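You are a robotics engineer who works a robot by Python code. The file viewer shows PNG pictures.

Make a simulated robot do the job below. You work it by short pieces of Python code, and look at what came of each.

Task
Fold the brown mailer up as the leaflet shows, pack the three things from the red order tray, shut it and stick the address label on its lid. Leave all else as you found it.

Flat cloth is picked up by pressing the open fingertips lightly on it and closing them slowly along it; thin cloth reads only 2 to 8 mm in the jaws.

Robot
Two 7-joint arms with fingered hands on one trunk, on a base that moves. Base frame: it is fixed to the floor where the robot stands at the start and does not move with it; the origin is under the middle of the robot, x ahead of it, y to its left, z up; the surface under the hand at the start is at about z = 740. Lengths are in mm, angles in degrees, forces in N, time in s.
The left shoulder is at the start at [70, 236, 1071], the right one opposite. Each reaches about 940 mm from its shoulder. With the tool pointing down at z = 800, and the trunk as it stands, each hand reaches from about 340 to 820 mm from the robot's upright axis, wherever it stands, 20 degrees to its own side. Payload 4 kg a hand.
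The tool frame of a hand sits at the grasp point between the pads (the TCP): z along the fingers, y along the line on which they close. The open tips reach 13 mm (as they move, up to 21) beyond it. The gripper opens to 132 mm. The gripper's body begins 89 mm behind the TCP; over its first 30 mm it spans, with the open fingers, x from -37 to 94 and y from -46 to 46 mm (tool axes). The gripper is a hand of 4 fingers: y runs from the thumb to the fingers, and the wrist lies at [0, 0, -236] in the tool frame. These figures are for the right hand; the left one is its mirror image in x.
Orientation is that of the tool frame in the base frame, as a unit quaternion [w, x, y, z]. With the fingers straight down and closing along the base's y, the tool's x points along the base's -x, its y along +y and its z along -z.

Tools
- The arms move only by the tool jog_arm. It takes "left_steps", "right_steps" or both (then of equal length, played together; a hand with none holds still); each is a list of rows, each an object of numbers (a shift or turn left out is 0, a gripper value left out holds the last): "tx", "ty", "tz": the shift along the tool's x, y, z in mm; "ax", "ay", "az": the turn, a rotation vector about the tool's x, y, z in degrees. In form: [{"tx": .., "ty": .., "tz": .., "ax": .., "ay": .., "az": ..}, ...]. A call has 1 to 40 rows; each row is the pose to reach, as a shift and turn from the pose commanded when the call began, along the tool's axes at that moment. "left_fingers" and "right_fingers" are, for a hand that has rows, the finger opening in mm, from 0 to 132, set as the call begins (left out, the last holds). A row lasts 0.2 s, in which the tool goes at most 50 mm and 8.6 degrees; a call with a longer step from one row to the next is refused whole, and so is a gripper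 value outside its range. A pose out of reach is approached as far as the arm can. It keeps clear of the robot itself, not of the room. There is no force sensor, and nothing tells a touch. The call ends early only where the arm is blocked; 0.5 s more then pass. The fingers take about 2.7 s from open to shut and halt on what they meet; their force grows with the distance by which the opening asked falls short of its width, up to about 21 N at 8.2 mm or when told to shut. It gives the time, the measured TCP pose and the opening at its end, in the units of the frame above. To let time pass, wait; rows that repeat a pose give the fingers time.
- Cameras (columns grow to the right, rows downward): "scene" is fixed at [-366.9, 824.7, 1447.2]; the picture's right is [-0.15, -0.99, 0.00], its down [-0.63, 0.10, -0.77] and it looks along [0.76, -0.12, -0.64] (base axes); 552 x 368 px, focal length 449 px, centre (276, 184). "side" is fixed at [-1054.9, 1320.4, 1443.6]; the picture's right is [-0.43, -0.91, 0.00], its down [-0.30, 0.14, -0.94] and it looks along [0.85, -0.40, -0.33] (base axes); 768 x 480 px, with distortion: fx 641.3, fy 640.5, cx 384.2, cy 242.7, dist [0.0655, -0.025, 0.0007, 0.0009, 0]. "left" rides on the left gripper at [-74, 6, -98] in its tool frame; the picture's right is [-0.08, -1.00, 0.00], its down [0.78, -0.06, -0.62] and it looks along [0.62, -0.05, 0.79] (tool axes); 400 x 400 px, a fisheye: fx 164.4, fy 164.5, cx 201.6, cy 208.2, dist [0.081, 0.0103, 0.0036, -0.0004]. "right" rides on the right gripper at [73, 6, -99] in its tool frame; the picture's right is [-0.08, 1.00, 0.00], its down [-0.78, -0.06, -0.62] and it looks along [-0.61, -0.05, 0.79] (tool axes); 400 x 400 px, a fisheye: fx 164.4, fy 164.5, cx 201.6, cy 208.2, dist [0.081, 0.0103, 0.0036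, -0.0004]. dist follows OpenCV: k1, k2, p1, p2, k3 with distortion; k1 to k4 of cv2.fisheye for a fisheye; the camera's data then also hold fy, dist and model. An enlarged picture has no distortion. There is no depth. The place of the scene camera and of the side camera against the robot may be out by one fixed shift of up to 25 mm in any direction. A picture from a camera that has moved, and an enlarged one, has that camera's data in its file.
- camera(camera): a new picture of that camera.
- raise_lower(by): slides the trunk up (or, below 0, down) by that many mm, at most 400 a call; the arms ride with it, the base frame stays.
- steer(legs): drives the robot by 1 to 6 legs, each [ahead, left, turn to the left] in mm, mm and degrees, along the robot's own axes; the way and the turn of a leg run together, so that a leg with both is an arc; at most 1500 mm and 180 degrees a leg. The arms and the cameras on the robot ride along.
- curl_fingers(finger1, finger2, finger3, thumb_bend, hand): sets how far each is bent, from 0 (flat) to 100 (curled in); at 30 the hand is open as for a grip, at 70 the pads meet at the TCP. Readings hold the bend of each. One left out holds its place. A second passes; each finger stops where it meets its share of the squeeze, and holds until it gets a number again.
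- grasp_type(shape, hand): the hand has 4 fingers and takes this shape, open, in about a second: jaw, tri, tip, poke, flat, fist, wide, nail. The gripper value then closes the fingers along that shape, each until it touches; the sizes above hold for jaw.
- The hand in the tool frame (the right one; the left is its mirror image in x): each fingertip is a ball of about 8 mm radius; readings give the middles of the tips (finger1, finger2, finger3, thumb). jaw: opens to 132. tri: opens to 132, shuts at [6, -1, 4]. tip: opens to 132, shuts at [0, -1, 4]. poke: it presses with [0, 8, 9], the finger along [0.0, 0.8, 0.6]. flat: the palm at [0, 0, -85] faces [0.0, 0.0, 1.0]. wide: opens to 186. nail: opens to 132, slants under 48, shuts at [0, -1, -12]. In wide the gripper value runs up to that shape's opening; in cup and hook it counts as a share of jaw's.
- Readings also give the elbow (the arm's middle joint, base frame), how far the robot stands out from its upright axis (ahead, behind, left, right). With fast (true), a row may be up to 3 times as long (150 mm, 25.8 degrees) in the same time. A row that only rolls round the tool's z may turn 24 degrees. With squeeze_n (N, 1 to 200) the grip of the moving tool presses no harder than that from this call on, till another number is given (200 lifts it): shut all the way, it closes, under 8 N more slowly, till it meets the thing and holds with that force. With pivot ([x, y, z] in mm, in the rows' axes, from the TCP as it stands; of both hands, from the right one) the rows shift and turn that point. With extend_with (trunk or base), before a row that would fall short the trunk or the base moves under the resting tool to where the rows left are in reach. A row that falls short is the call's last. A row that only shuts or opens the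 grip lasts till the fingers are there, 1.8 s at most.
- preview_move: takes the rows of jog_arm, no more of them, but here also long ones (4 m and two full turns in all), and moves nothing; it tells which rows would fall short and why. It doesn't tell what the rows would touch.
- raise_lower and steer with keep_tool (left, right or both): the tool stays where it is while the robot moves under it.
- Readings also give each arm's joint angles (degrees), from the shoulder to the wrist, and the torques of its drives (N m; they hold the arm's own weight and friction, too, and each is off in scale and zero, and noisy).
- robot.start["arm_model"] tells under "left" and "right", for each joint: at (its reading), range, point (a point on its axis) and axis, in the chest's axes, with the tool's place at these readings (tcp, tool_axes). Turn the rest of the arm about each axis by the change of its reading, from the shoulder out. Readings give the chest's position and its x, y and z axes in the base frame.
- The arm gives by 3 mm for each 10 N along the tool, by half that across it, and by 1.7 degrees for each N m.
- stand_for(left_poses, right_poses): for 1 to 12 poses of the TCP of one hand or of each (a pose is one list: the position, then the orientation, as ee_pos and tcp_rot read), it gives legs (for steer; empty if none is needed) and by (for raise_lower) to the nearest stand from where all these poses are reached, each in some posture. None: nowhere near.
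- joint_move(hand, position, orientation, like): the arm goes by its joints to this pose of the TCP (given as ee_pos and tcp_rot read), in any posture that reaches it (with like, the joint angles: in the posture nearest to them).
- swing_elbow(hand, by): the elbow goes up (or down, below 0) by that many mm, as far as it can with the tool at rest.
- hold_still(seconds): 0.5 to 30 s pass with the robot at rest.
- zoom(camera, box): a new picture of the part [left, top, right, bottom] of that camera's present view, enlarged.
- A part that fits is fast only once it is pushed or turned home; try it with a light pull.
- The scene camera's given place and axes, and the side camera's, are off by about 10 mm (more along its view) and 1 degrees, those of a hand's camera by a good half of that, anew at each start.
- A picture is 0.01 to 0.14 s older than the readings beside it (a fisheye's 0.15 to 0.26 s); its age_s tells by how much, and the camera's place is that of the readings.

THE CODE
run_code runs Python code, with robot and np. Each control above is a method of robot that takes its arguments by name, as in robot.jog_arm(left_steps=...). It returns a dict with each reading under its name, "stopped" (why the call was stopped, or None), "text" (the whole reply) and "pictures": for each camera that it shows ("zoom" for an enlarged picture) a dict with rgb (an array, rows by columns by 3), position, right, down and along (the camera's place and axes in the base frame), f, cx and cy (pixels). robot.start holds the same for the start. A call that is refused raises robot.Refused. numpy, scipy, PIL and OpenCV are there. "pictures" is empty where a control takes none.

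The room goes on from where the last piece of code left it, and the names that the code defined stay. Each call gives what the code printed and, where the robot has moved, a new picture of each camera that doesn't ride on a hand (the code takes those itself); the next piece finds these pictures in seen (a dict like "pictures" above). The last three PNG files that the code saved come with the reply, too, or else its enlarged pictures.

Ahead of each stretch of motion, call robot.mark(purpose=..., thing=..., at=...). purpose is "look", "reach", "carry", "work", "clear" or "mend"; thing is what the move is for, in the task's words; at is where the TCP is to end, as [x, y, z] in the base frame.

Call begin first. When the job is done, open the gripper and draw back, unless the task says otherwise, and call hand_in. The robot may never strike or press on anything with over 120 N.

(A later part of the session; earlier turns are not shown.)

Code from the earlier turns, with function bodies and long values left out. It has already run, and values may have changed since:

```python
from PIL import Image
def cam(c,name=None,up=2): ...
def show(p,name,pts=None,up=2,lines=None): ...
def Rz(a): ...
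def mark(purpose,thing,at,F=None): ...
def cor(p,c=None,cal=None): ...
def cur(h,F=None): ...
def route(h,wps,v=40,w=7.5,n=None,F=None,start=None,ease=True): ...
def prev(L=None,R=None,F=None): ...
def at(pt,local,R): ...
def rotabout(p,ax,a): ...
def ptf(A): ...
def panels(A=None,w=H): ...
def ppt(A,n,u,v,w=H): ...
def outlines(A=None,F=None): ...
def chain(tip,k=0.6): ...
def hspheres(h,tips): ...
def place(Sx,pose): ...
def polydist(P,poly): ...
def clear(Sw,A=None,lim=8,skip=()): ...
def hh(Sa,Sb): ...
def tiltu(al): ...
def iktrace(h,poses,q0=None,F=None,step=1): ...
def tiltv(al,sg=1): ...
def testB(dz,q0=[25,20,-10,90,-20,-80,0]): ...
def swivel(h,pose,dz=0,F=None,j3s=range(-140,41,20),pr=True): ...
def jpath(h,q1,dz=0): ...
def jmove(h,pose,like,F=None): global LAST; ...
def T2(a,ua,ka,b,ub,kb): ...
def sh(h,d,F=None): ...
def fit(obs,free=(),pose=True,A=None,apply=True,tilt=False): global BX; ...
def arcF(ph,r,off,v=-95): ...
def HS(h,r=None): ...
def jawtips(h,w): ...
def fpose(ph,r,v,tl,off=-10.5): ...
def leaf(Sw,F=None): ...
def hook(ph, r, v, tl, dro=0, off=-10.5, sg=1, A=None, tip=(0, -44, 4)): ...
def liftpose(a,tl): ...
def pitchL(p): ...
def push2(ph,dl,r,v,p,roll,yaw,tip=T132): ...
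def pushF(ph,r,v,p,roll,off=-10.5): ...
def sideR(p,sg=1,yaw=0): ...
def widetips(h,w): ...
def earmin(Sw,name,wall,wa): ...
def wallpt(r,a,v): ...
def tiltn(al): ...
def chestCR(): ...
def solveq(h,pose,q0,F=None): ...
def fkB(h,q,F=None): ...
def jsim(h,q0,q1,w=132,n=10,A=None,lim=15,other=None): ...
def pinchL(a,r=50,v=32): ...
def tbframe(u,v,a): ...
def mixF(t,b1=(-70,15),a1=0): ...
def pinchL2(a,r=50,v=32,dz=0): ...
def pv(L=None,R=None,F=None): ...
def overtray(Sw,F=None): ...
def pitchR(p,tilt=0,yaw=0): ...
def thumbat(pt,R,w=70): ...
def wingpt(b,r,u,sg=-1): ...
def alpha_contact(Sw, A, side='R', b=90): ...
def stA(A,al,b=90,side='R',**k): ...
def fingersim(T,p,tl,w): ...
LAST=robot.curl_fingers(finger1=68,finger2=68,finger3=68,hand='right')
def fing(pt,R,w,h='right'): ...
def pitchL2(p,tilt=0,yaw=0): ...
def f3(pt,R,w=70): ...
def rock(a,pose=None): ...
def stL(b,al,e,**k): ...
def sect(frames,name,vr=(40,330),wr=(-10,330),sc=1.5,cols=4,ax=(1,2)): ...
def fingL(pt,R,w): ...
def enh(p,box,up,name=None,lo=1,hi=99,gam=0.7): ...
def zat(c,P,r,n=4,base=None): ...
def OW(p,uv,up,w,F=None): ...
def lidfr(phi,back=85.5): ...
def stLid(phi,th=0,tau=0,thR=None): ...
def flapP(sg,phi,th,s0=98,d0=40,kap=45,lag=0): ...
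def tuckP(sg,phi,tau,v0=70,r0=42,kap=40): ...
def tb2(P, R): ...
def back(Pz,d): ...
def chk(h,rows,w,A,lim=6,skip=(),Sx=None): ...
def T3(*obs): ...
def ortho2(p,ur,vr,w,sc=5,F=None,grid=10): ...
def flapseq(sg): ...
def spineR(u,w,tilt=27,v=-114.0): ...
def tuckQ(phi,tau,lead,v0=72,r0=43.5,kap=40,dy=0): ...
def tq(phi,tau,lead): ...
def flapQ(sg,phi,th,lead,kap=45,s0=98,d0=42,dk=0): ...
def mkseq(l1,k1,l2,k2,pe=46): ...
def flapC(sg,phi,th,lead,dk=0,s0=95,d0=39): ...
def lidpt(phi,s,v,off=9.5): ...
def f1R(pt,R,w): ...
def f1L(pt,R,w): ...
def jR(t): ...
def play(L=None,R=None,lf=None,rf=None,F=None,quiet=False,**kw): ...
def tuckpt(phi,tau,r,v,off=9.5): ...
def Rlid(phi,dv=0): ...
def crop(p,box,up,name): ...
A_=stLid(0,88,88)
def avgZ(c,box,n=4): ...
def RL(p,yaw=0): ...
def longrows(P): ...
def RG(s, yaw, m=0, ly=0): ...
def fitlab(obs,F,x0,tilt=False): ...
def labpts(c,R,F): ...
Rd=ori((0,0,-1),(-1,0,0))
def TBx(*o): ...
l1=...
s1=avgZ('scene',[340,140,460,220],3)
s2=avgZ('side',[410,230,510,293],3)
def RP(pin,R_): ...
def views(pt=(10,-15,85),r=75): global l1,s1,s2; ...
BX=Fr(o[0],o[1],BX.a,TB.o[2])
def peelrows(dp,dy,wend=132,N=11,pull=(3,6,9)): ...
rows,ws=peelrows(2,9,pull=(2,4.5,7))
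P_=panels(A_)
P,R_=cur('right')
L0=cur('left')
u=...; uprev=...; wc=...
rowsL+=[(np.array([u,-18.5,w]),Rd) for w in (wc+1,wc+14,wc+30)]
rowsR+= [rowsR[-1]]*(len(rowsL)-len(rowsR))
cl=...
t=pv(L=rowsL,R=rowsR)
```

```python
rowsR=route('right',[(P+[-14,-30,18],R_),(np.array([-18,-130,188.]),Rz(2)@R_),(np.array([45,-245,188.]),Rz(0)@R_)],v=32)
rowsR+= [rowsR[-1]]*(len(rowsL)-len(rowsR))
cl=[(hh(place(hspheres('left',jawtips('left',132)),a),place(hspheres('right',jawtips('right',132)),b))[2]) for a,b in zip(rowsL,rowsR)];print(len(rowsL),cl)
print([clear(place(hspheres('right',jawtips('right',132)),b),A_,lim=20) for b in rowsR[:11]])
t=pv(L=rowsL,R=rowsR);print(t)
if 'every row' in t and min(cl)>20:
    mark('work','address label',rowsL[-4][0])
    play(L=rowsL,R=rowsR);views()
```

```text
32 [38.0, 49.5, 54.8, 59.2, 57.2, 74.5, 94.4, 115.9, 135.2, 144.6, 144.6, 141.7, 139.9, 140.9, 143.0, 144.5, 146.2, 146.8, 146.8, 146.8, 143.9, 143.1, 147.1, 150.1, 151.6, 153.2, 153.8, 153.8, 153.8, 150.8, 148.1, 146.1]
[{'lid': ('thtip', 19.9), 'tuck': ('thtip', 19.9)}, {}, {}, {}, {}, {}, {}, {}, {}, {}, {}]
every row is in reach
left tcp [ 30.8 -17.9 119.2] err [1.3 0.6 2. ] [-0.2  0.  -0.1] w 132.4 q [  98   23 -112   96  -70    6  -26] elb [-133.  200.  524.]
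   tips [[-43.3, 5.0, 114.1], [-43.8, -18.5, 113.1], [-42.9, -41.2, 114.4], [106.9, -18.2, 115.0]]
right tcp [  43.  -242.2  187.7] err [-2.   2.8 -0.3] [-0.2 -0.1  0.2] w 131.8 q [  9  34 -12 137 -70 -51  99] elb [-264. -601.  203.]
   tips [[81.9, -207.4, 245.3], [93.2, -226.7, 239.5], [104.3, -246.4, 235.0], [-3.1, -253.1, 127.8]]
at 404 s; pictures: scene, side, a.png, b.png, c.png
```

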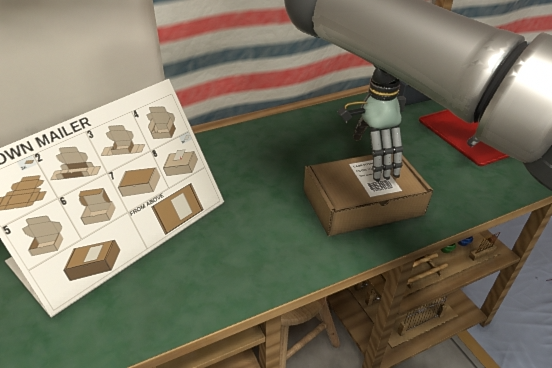

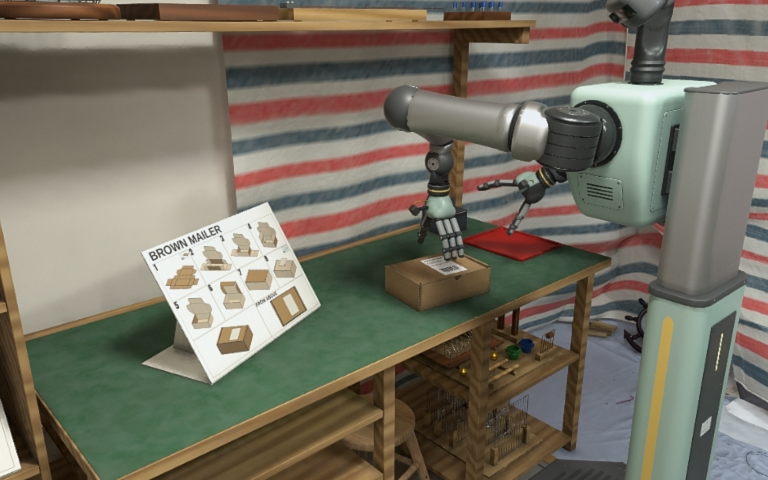

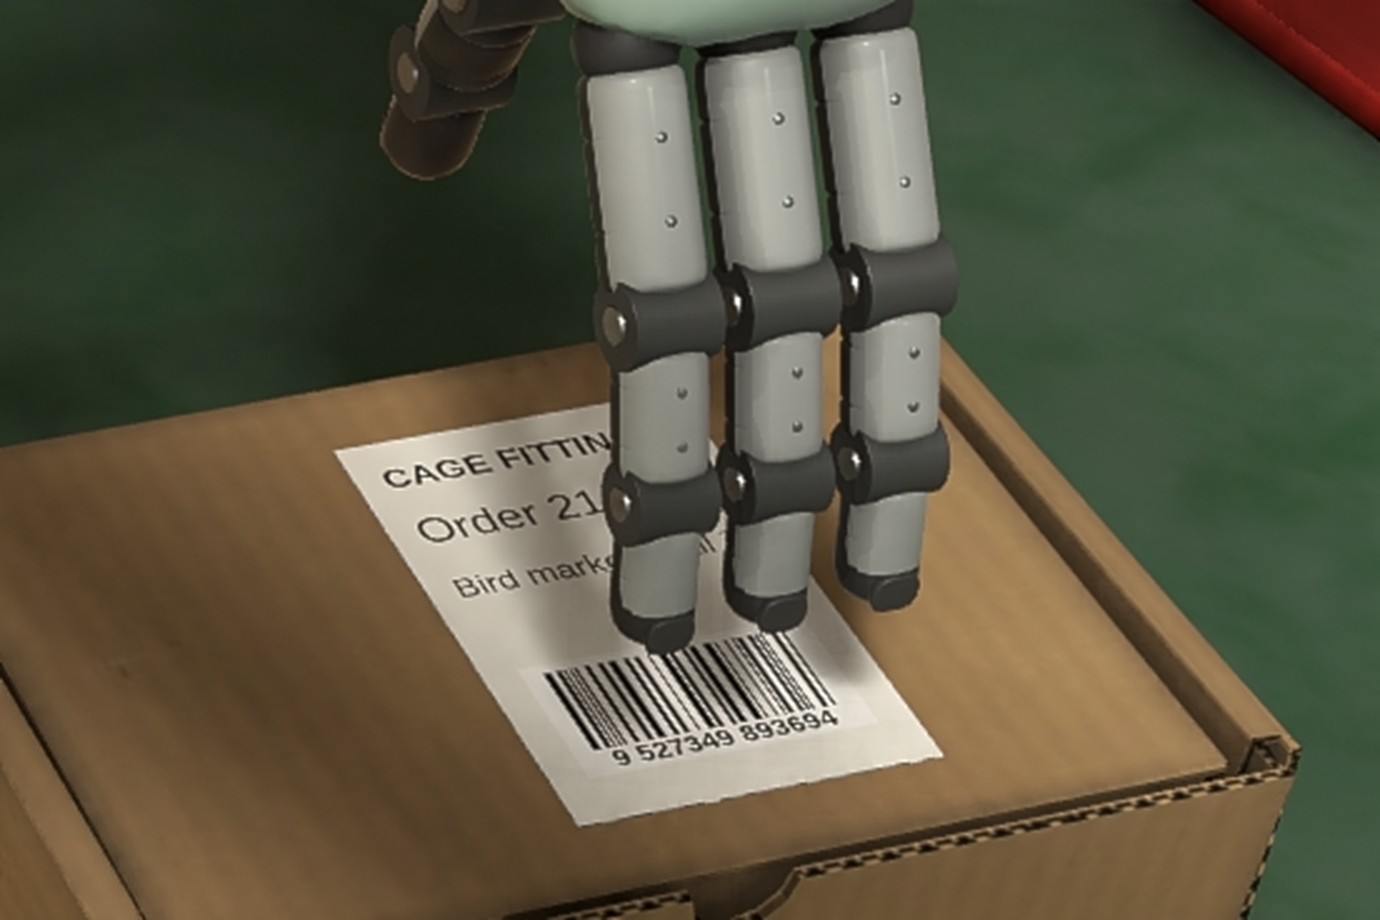

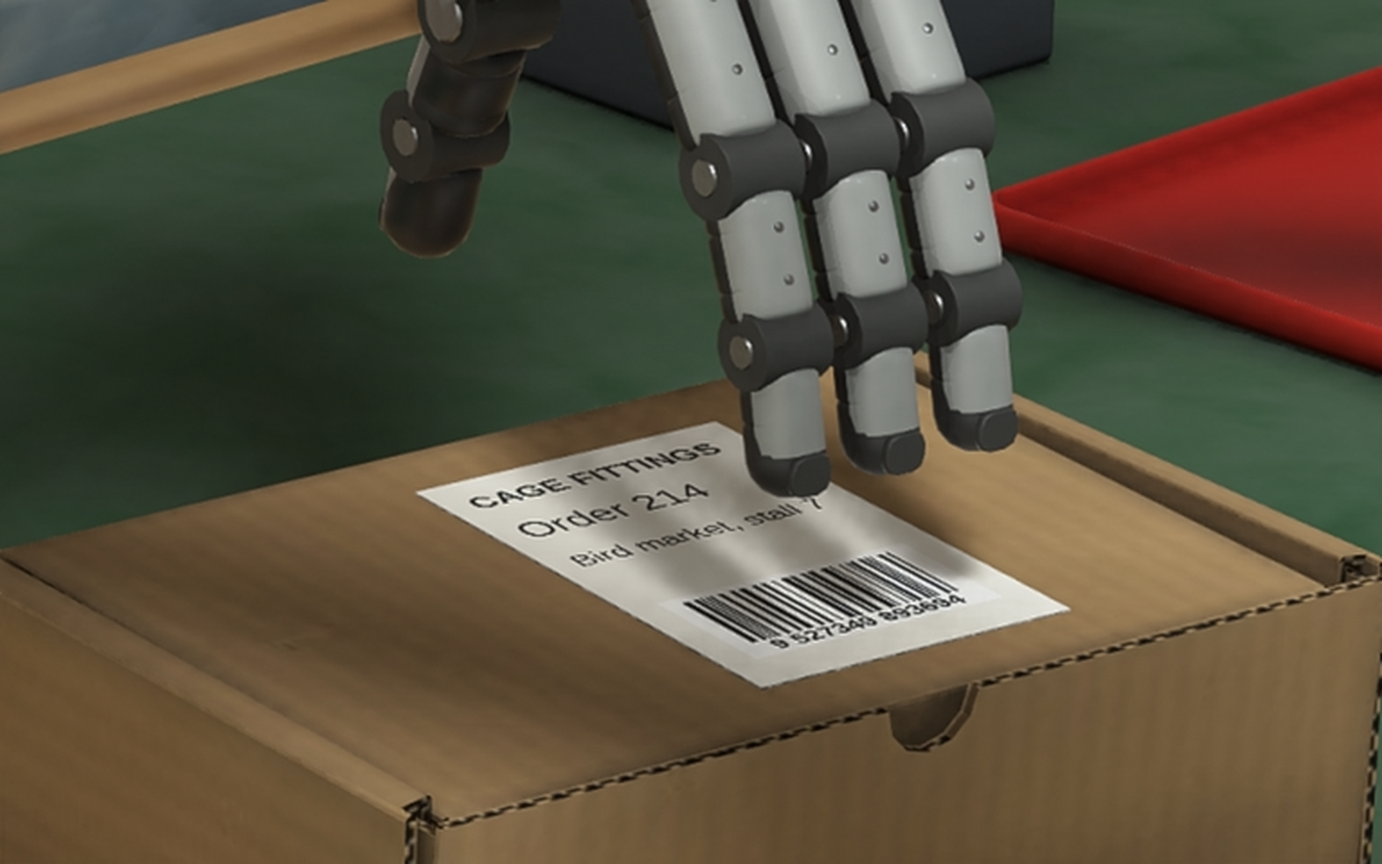

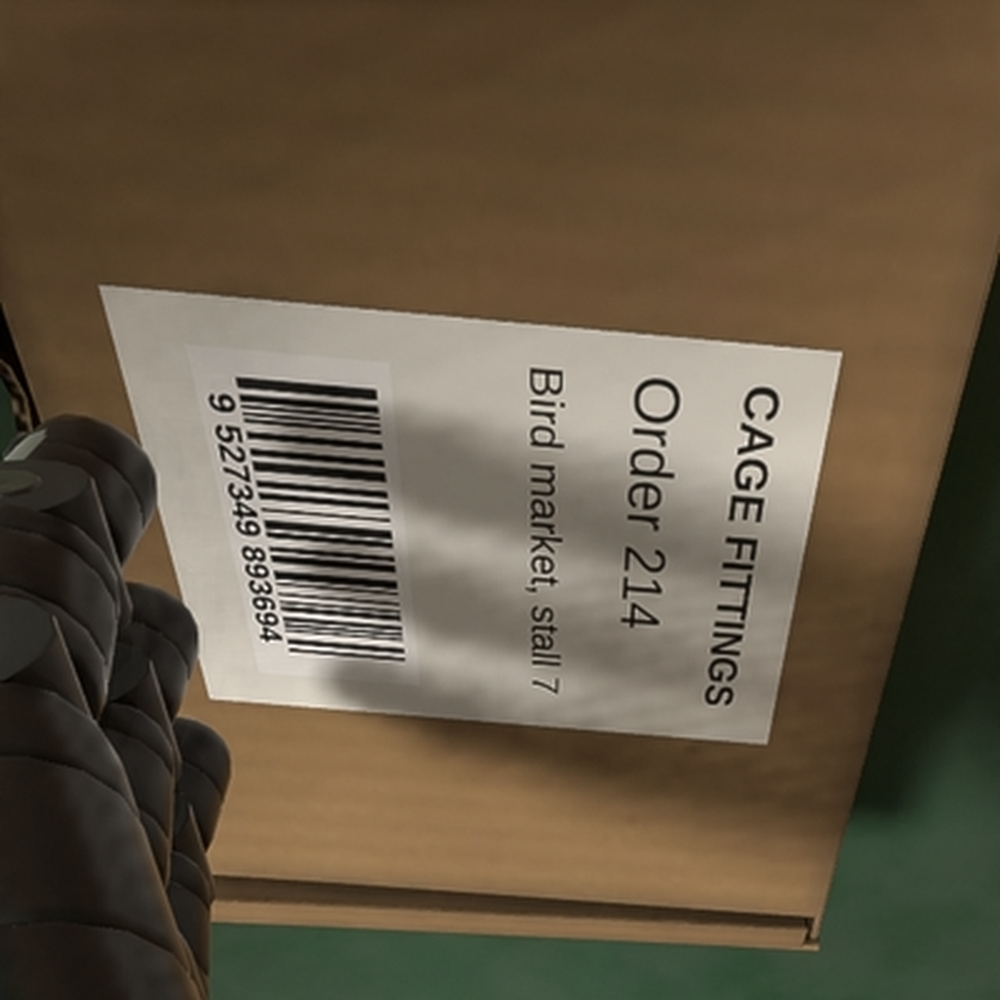

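```python
for n,o in [('FL',((s1,(334,451),2.5),(s2,(415,493),1.8),(l1,(843,353),2.5))),('NL',((s1,(580,827),2.5),(s2,(763,688),1.8),(l1,(100,285),2.5))),('NR',((s1,(944,756),2.5),(s2,(1071,609),1.8),(l1,(210,698),2.5))),('FR',((s2,(717,422),1.8),(l1,(767,744),2.5)))]:
    X,r=TBx(*o);print(n,X,r,'lid there',round(75.5+.032*X[0],1))
L0=cur('left')
rowsL=route('left',[(L0[0]+[0,15,45],Rd),(np.array([35,120,215.]),Rz(12)@Rd)],v=32)
t=pv(L=rowsL);print(len(rowsL),t)
if 'every row' in t:
    mark('clear','brown mailer',rowsL[-1][0])
    play(L=rowsL)
    f1=avgZ('scene',[285,130,455,243],3);show(f1,'a.png',None,2.5)
    f2=avgZ('side',[375,240,500,318],3);show(f2,'b.png',None,1.8)
    f3=zat('left',BX.w((0,0,70)),62,n=3);show(f3,'c.png',None,2.5)
```

```text
FL [55.8 19.8 78.4] [0.4 0.5 0.4] lid there 77.3
NL [-56.6  19.3  74.1] [0.2 0.  0.2] lid there 73.7
NR [-56.8 -55.8  74. ] [0.5 0.3 0.8] lid there 73.7
FR [ 54.9 -54.8  78.2] [0.4 0.4] lid there 77.3
8 every row is in reach
left tcp [ 33.3 121.7 216.5] err [-1.7  1.7  1.5] [ 0.2 -0.1 -0. ] w 132.4 q [ 114   38 -119   98  -74   16  -29] elb [-203.  271.  597.]
   tips [[-43.9, 128.7, 211.4], [-39.5, 105.6, 210.2], [-33.9, 83.6, 211.4], [107.8, 137.4, 212.5]]
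right tcp [  43.  -241.7  187.6] err [-2.   3.3 -0.4] [-0.2 -0.1  0.2] w 131.8 q [  8  34 -12 136 -68 -51  97] elb [-268. -596.  205.]
   tips [[81.9, -206.9, 245.2], [93.2, -226.2, 239.4], [104.3, -245.9, 234.9], [-3.1, -252.6, 127.7]]
at 407 s; pictures: scene, side, a.png, b.png, c.png
```

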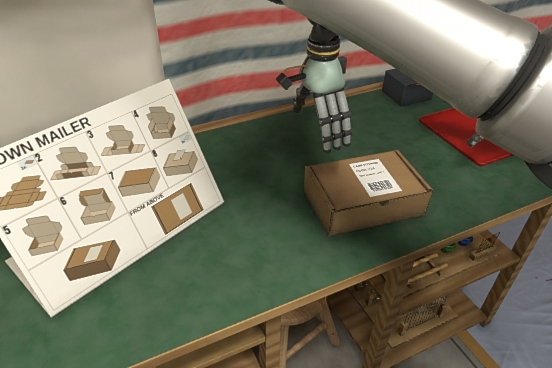

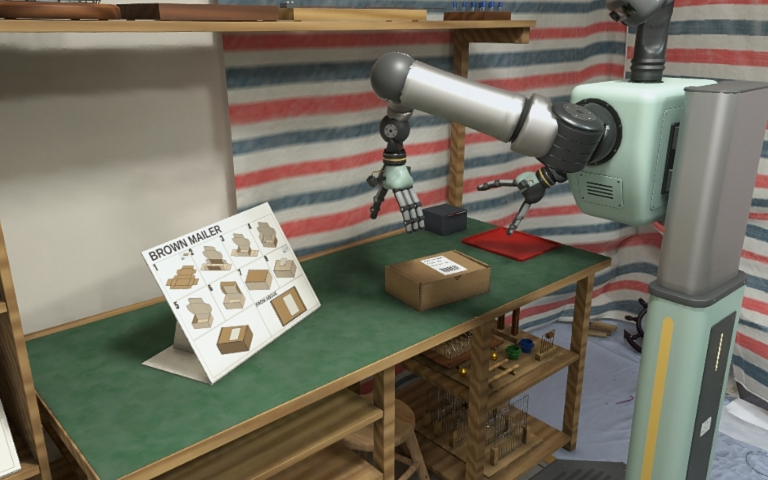

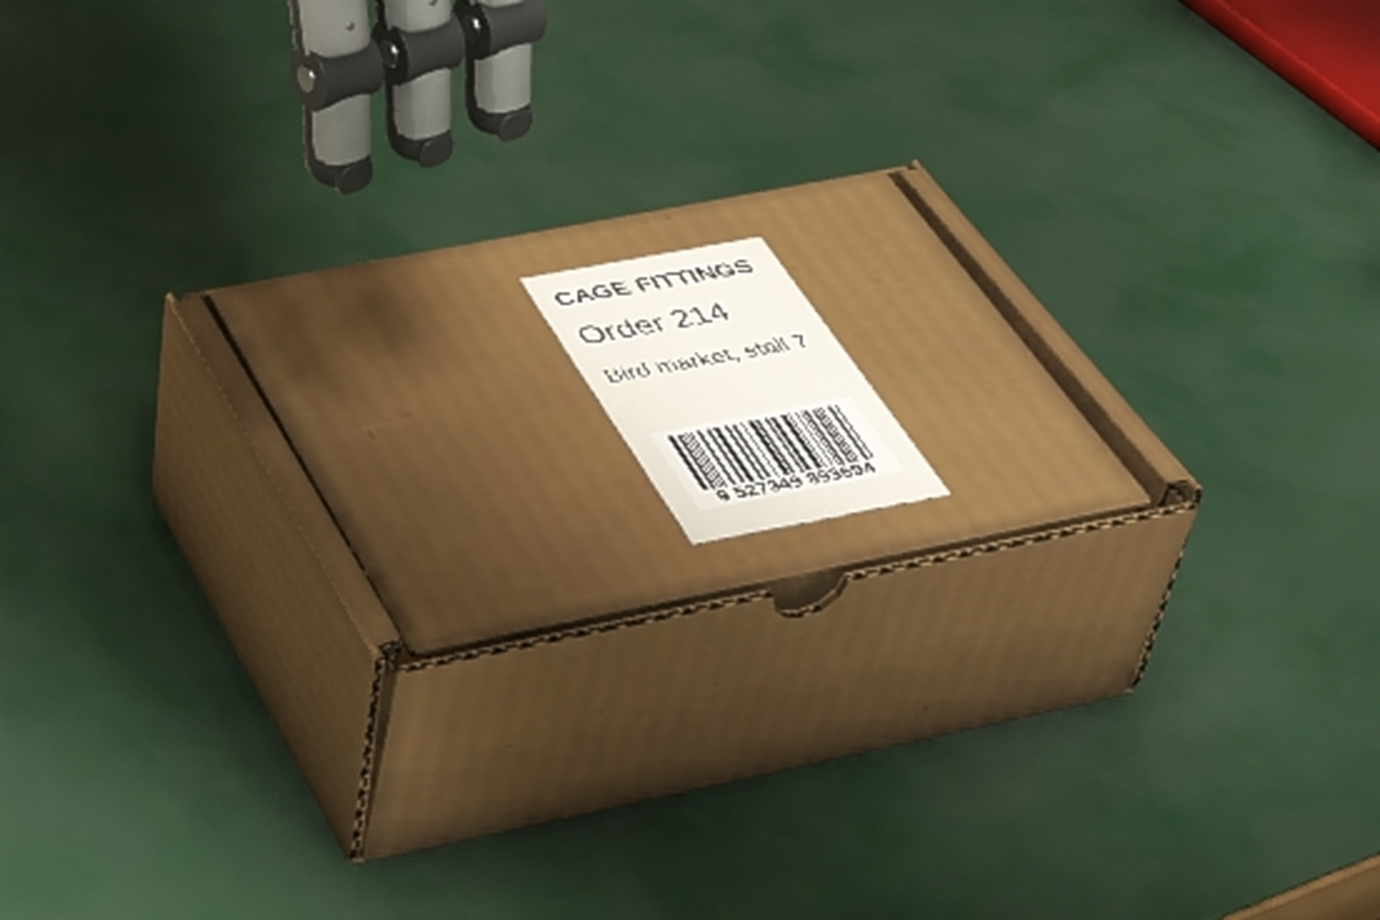

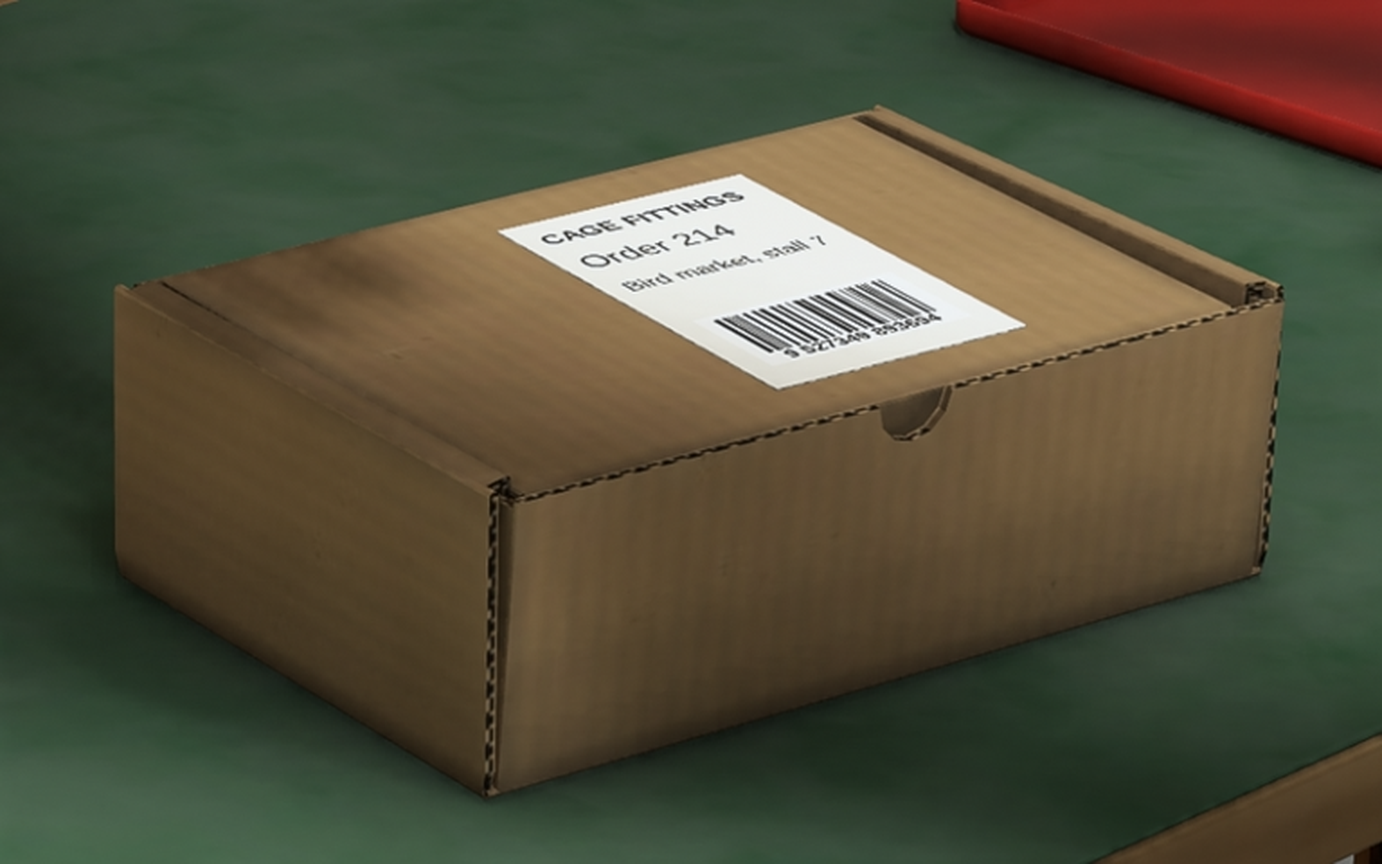

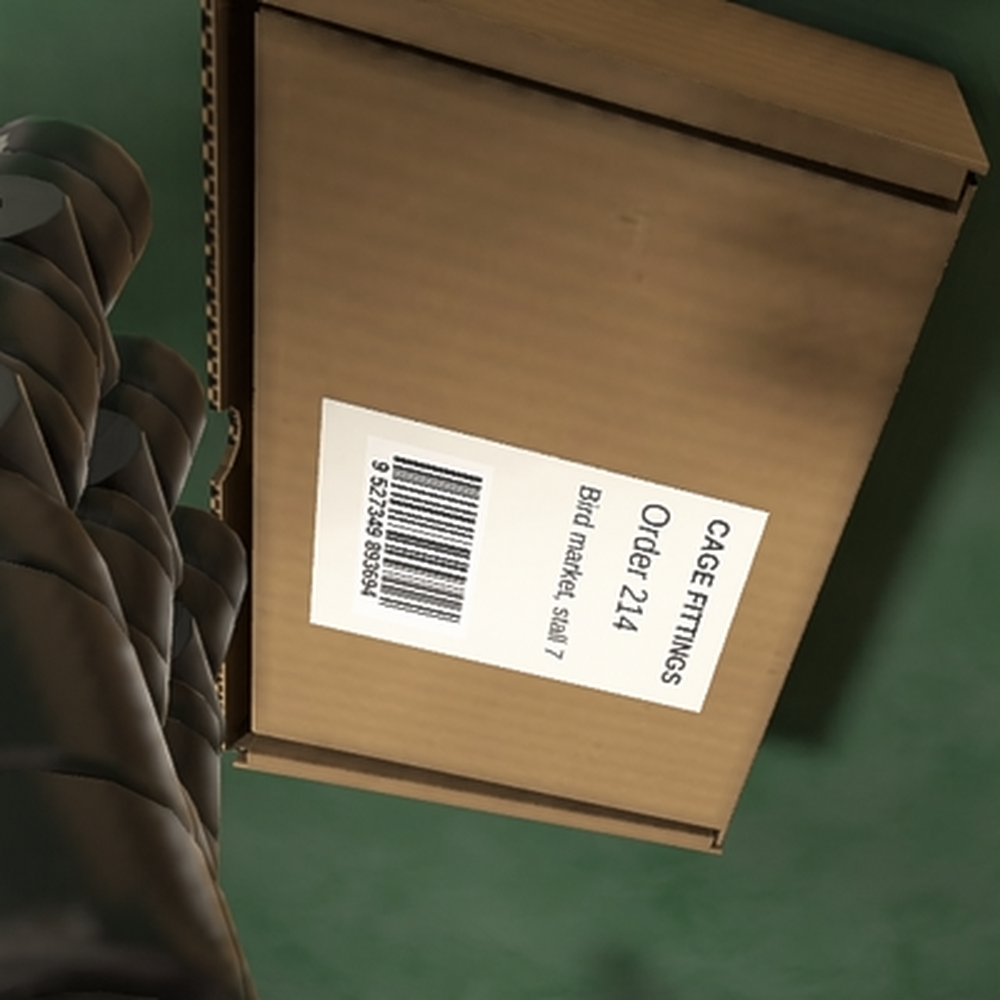

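```python
for c,n in (('scene','a.png'),('side','b.png')):
    a=np.asarray(robot.start['pictures'][c]['rgb']).astype(np.uint8);b=np.asarray(cam(c)['rgb']).astype(np.uint8)
    dd=np.clip(np.abs(a.astype(int)-b.astype(int))*3,0,255).astype(np.uint8)
    im=Image.fromarray(np.vstack([np.hstack([a,b]),np.hstack([dd,((a.astype(int)+b)//2).astype(np.uint8)])]));im=im.resize((1500,int(im.height*1500/im.width)),Image.LANCZOS);im.save(n)
r1=zat('right',BX.w((0,-40,50)),70,n=3) if False else cor(cam('right'),'right');show(r1,'c.png',None,2.5)
```

```text
at 407 s; pictures: a.png, b.png, c.png
```

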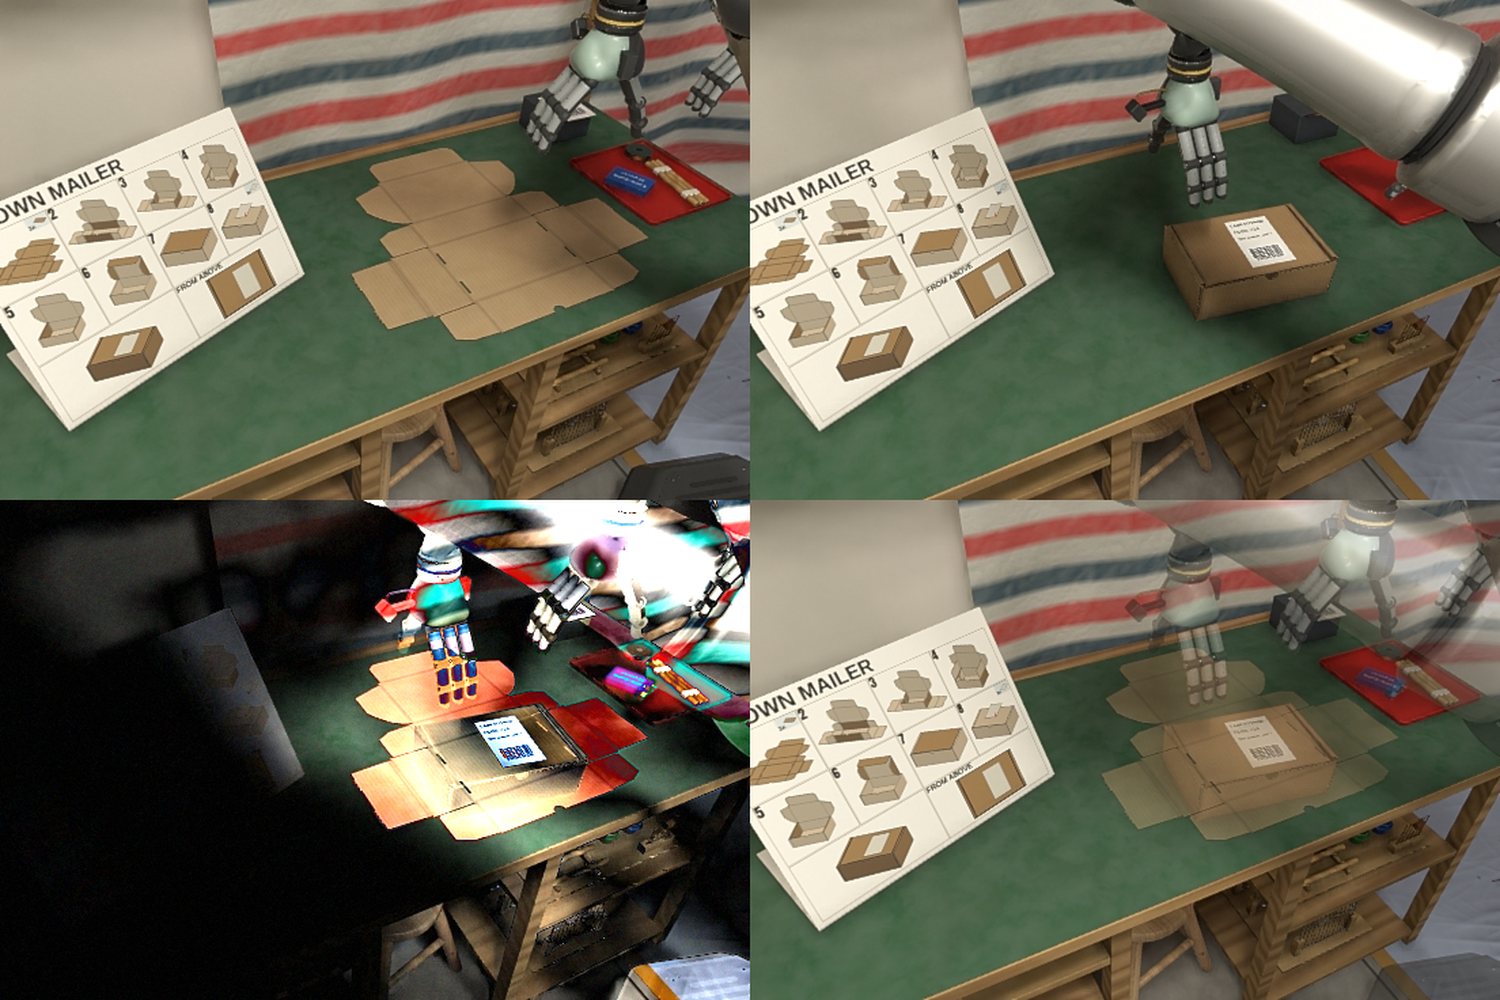

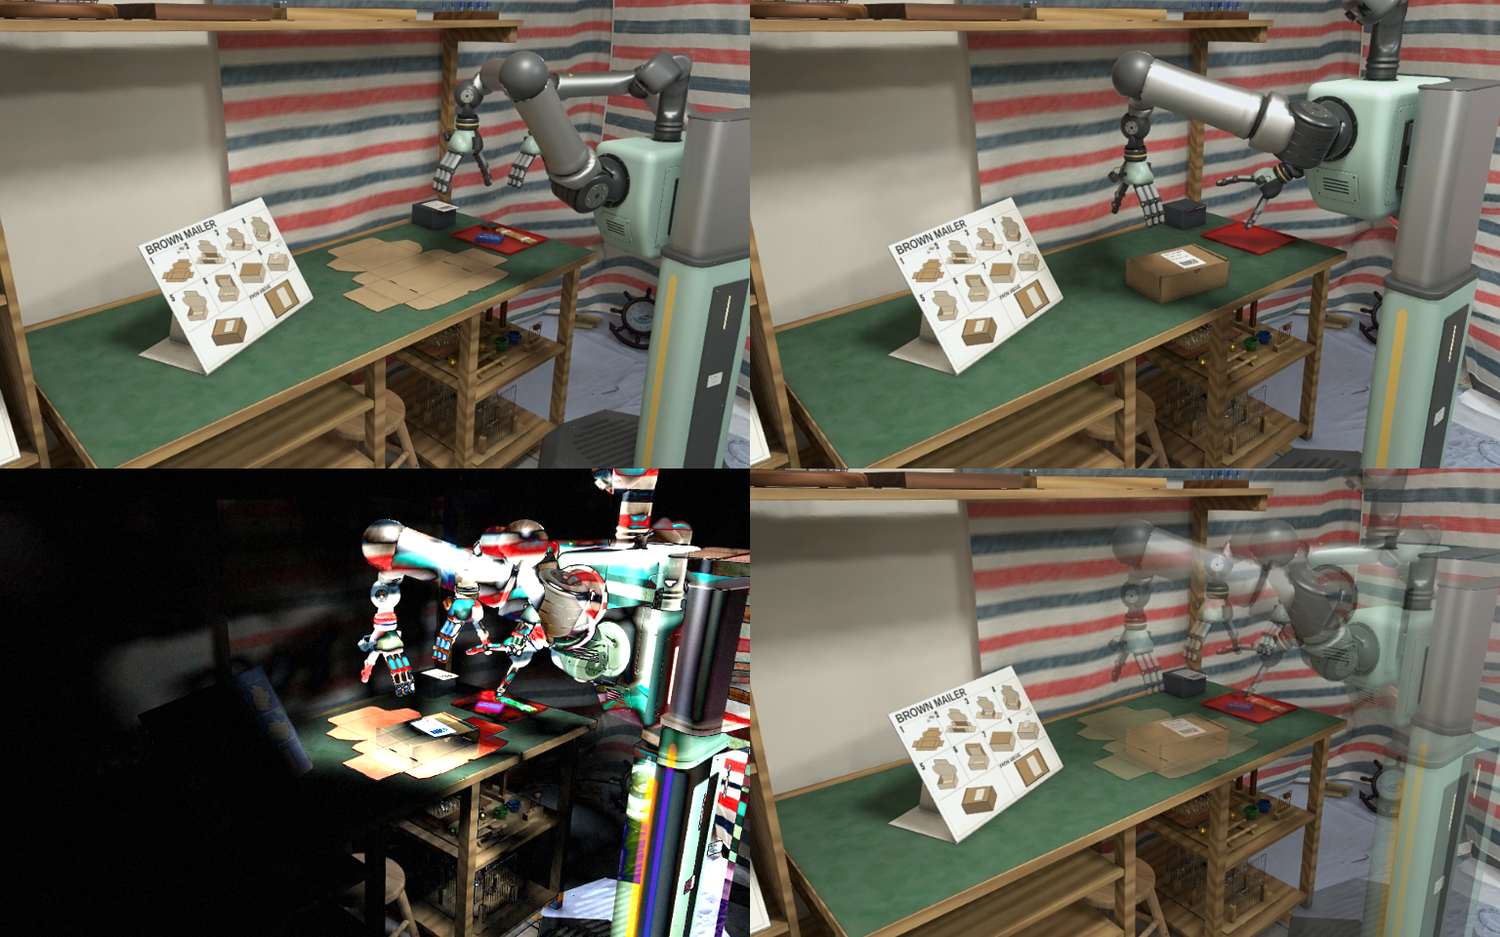

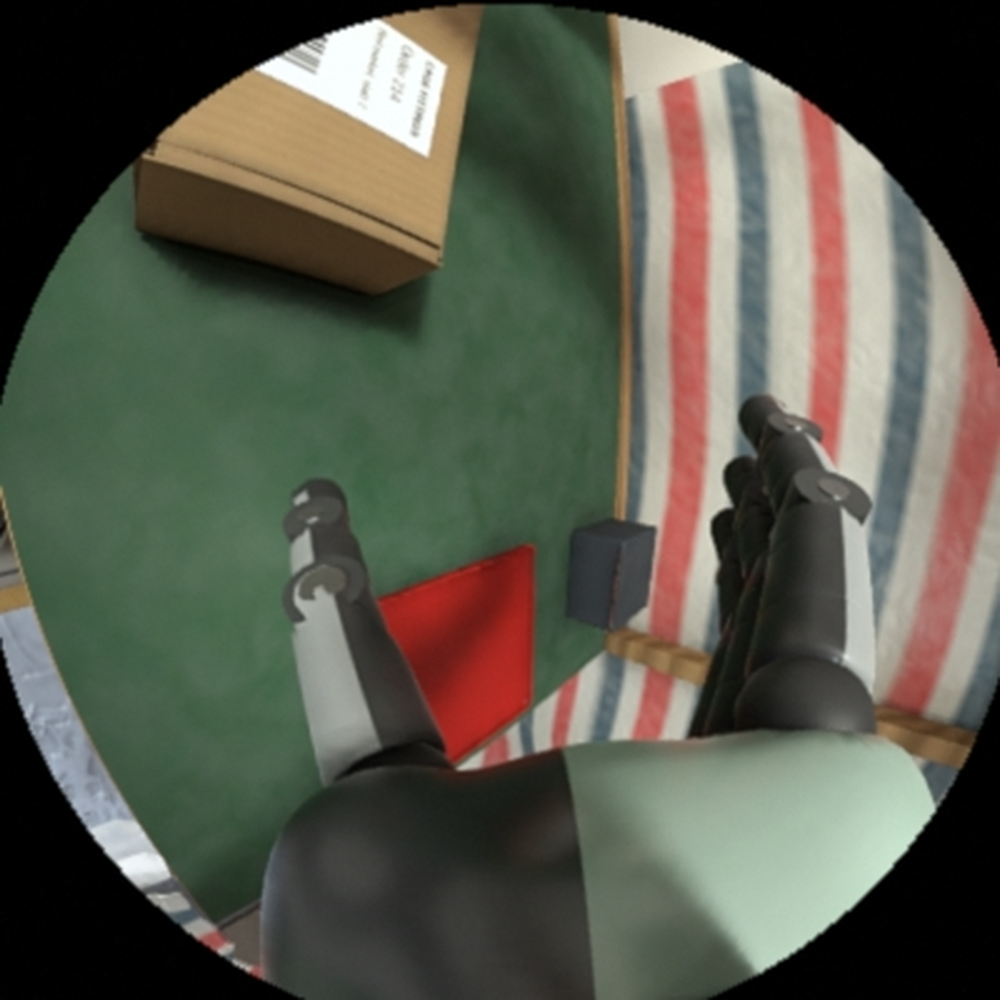

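Request:
hand_in()

```text
Handed in.
```

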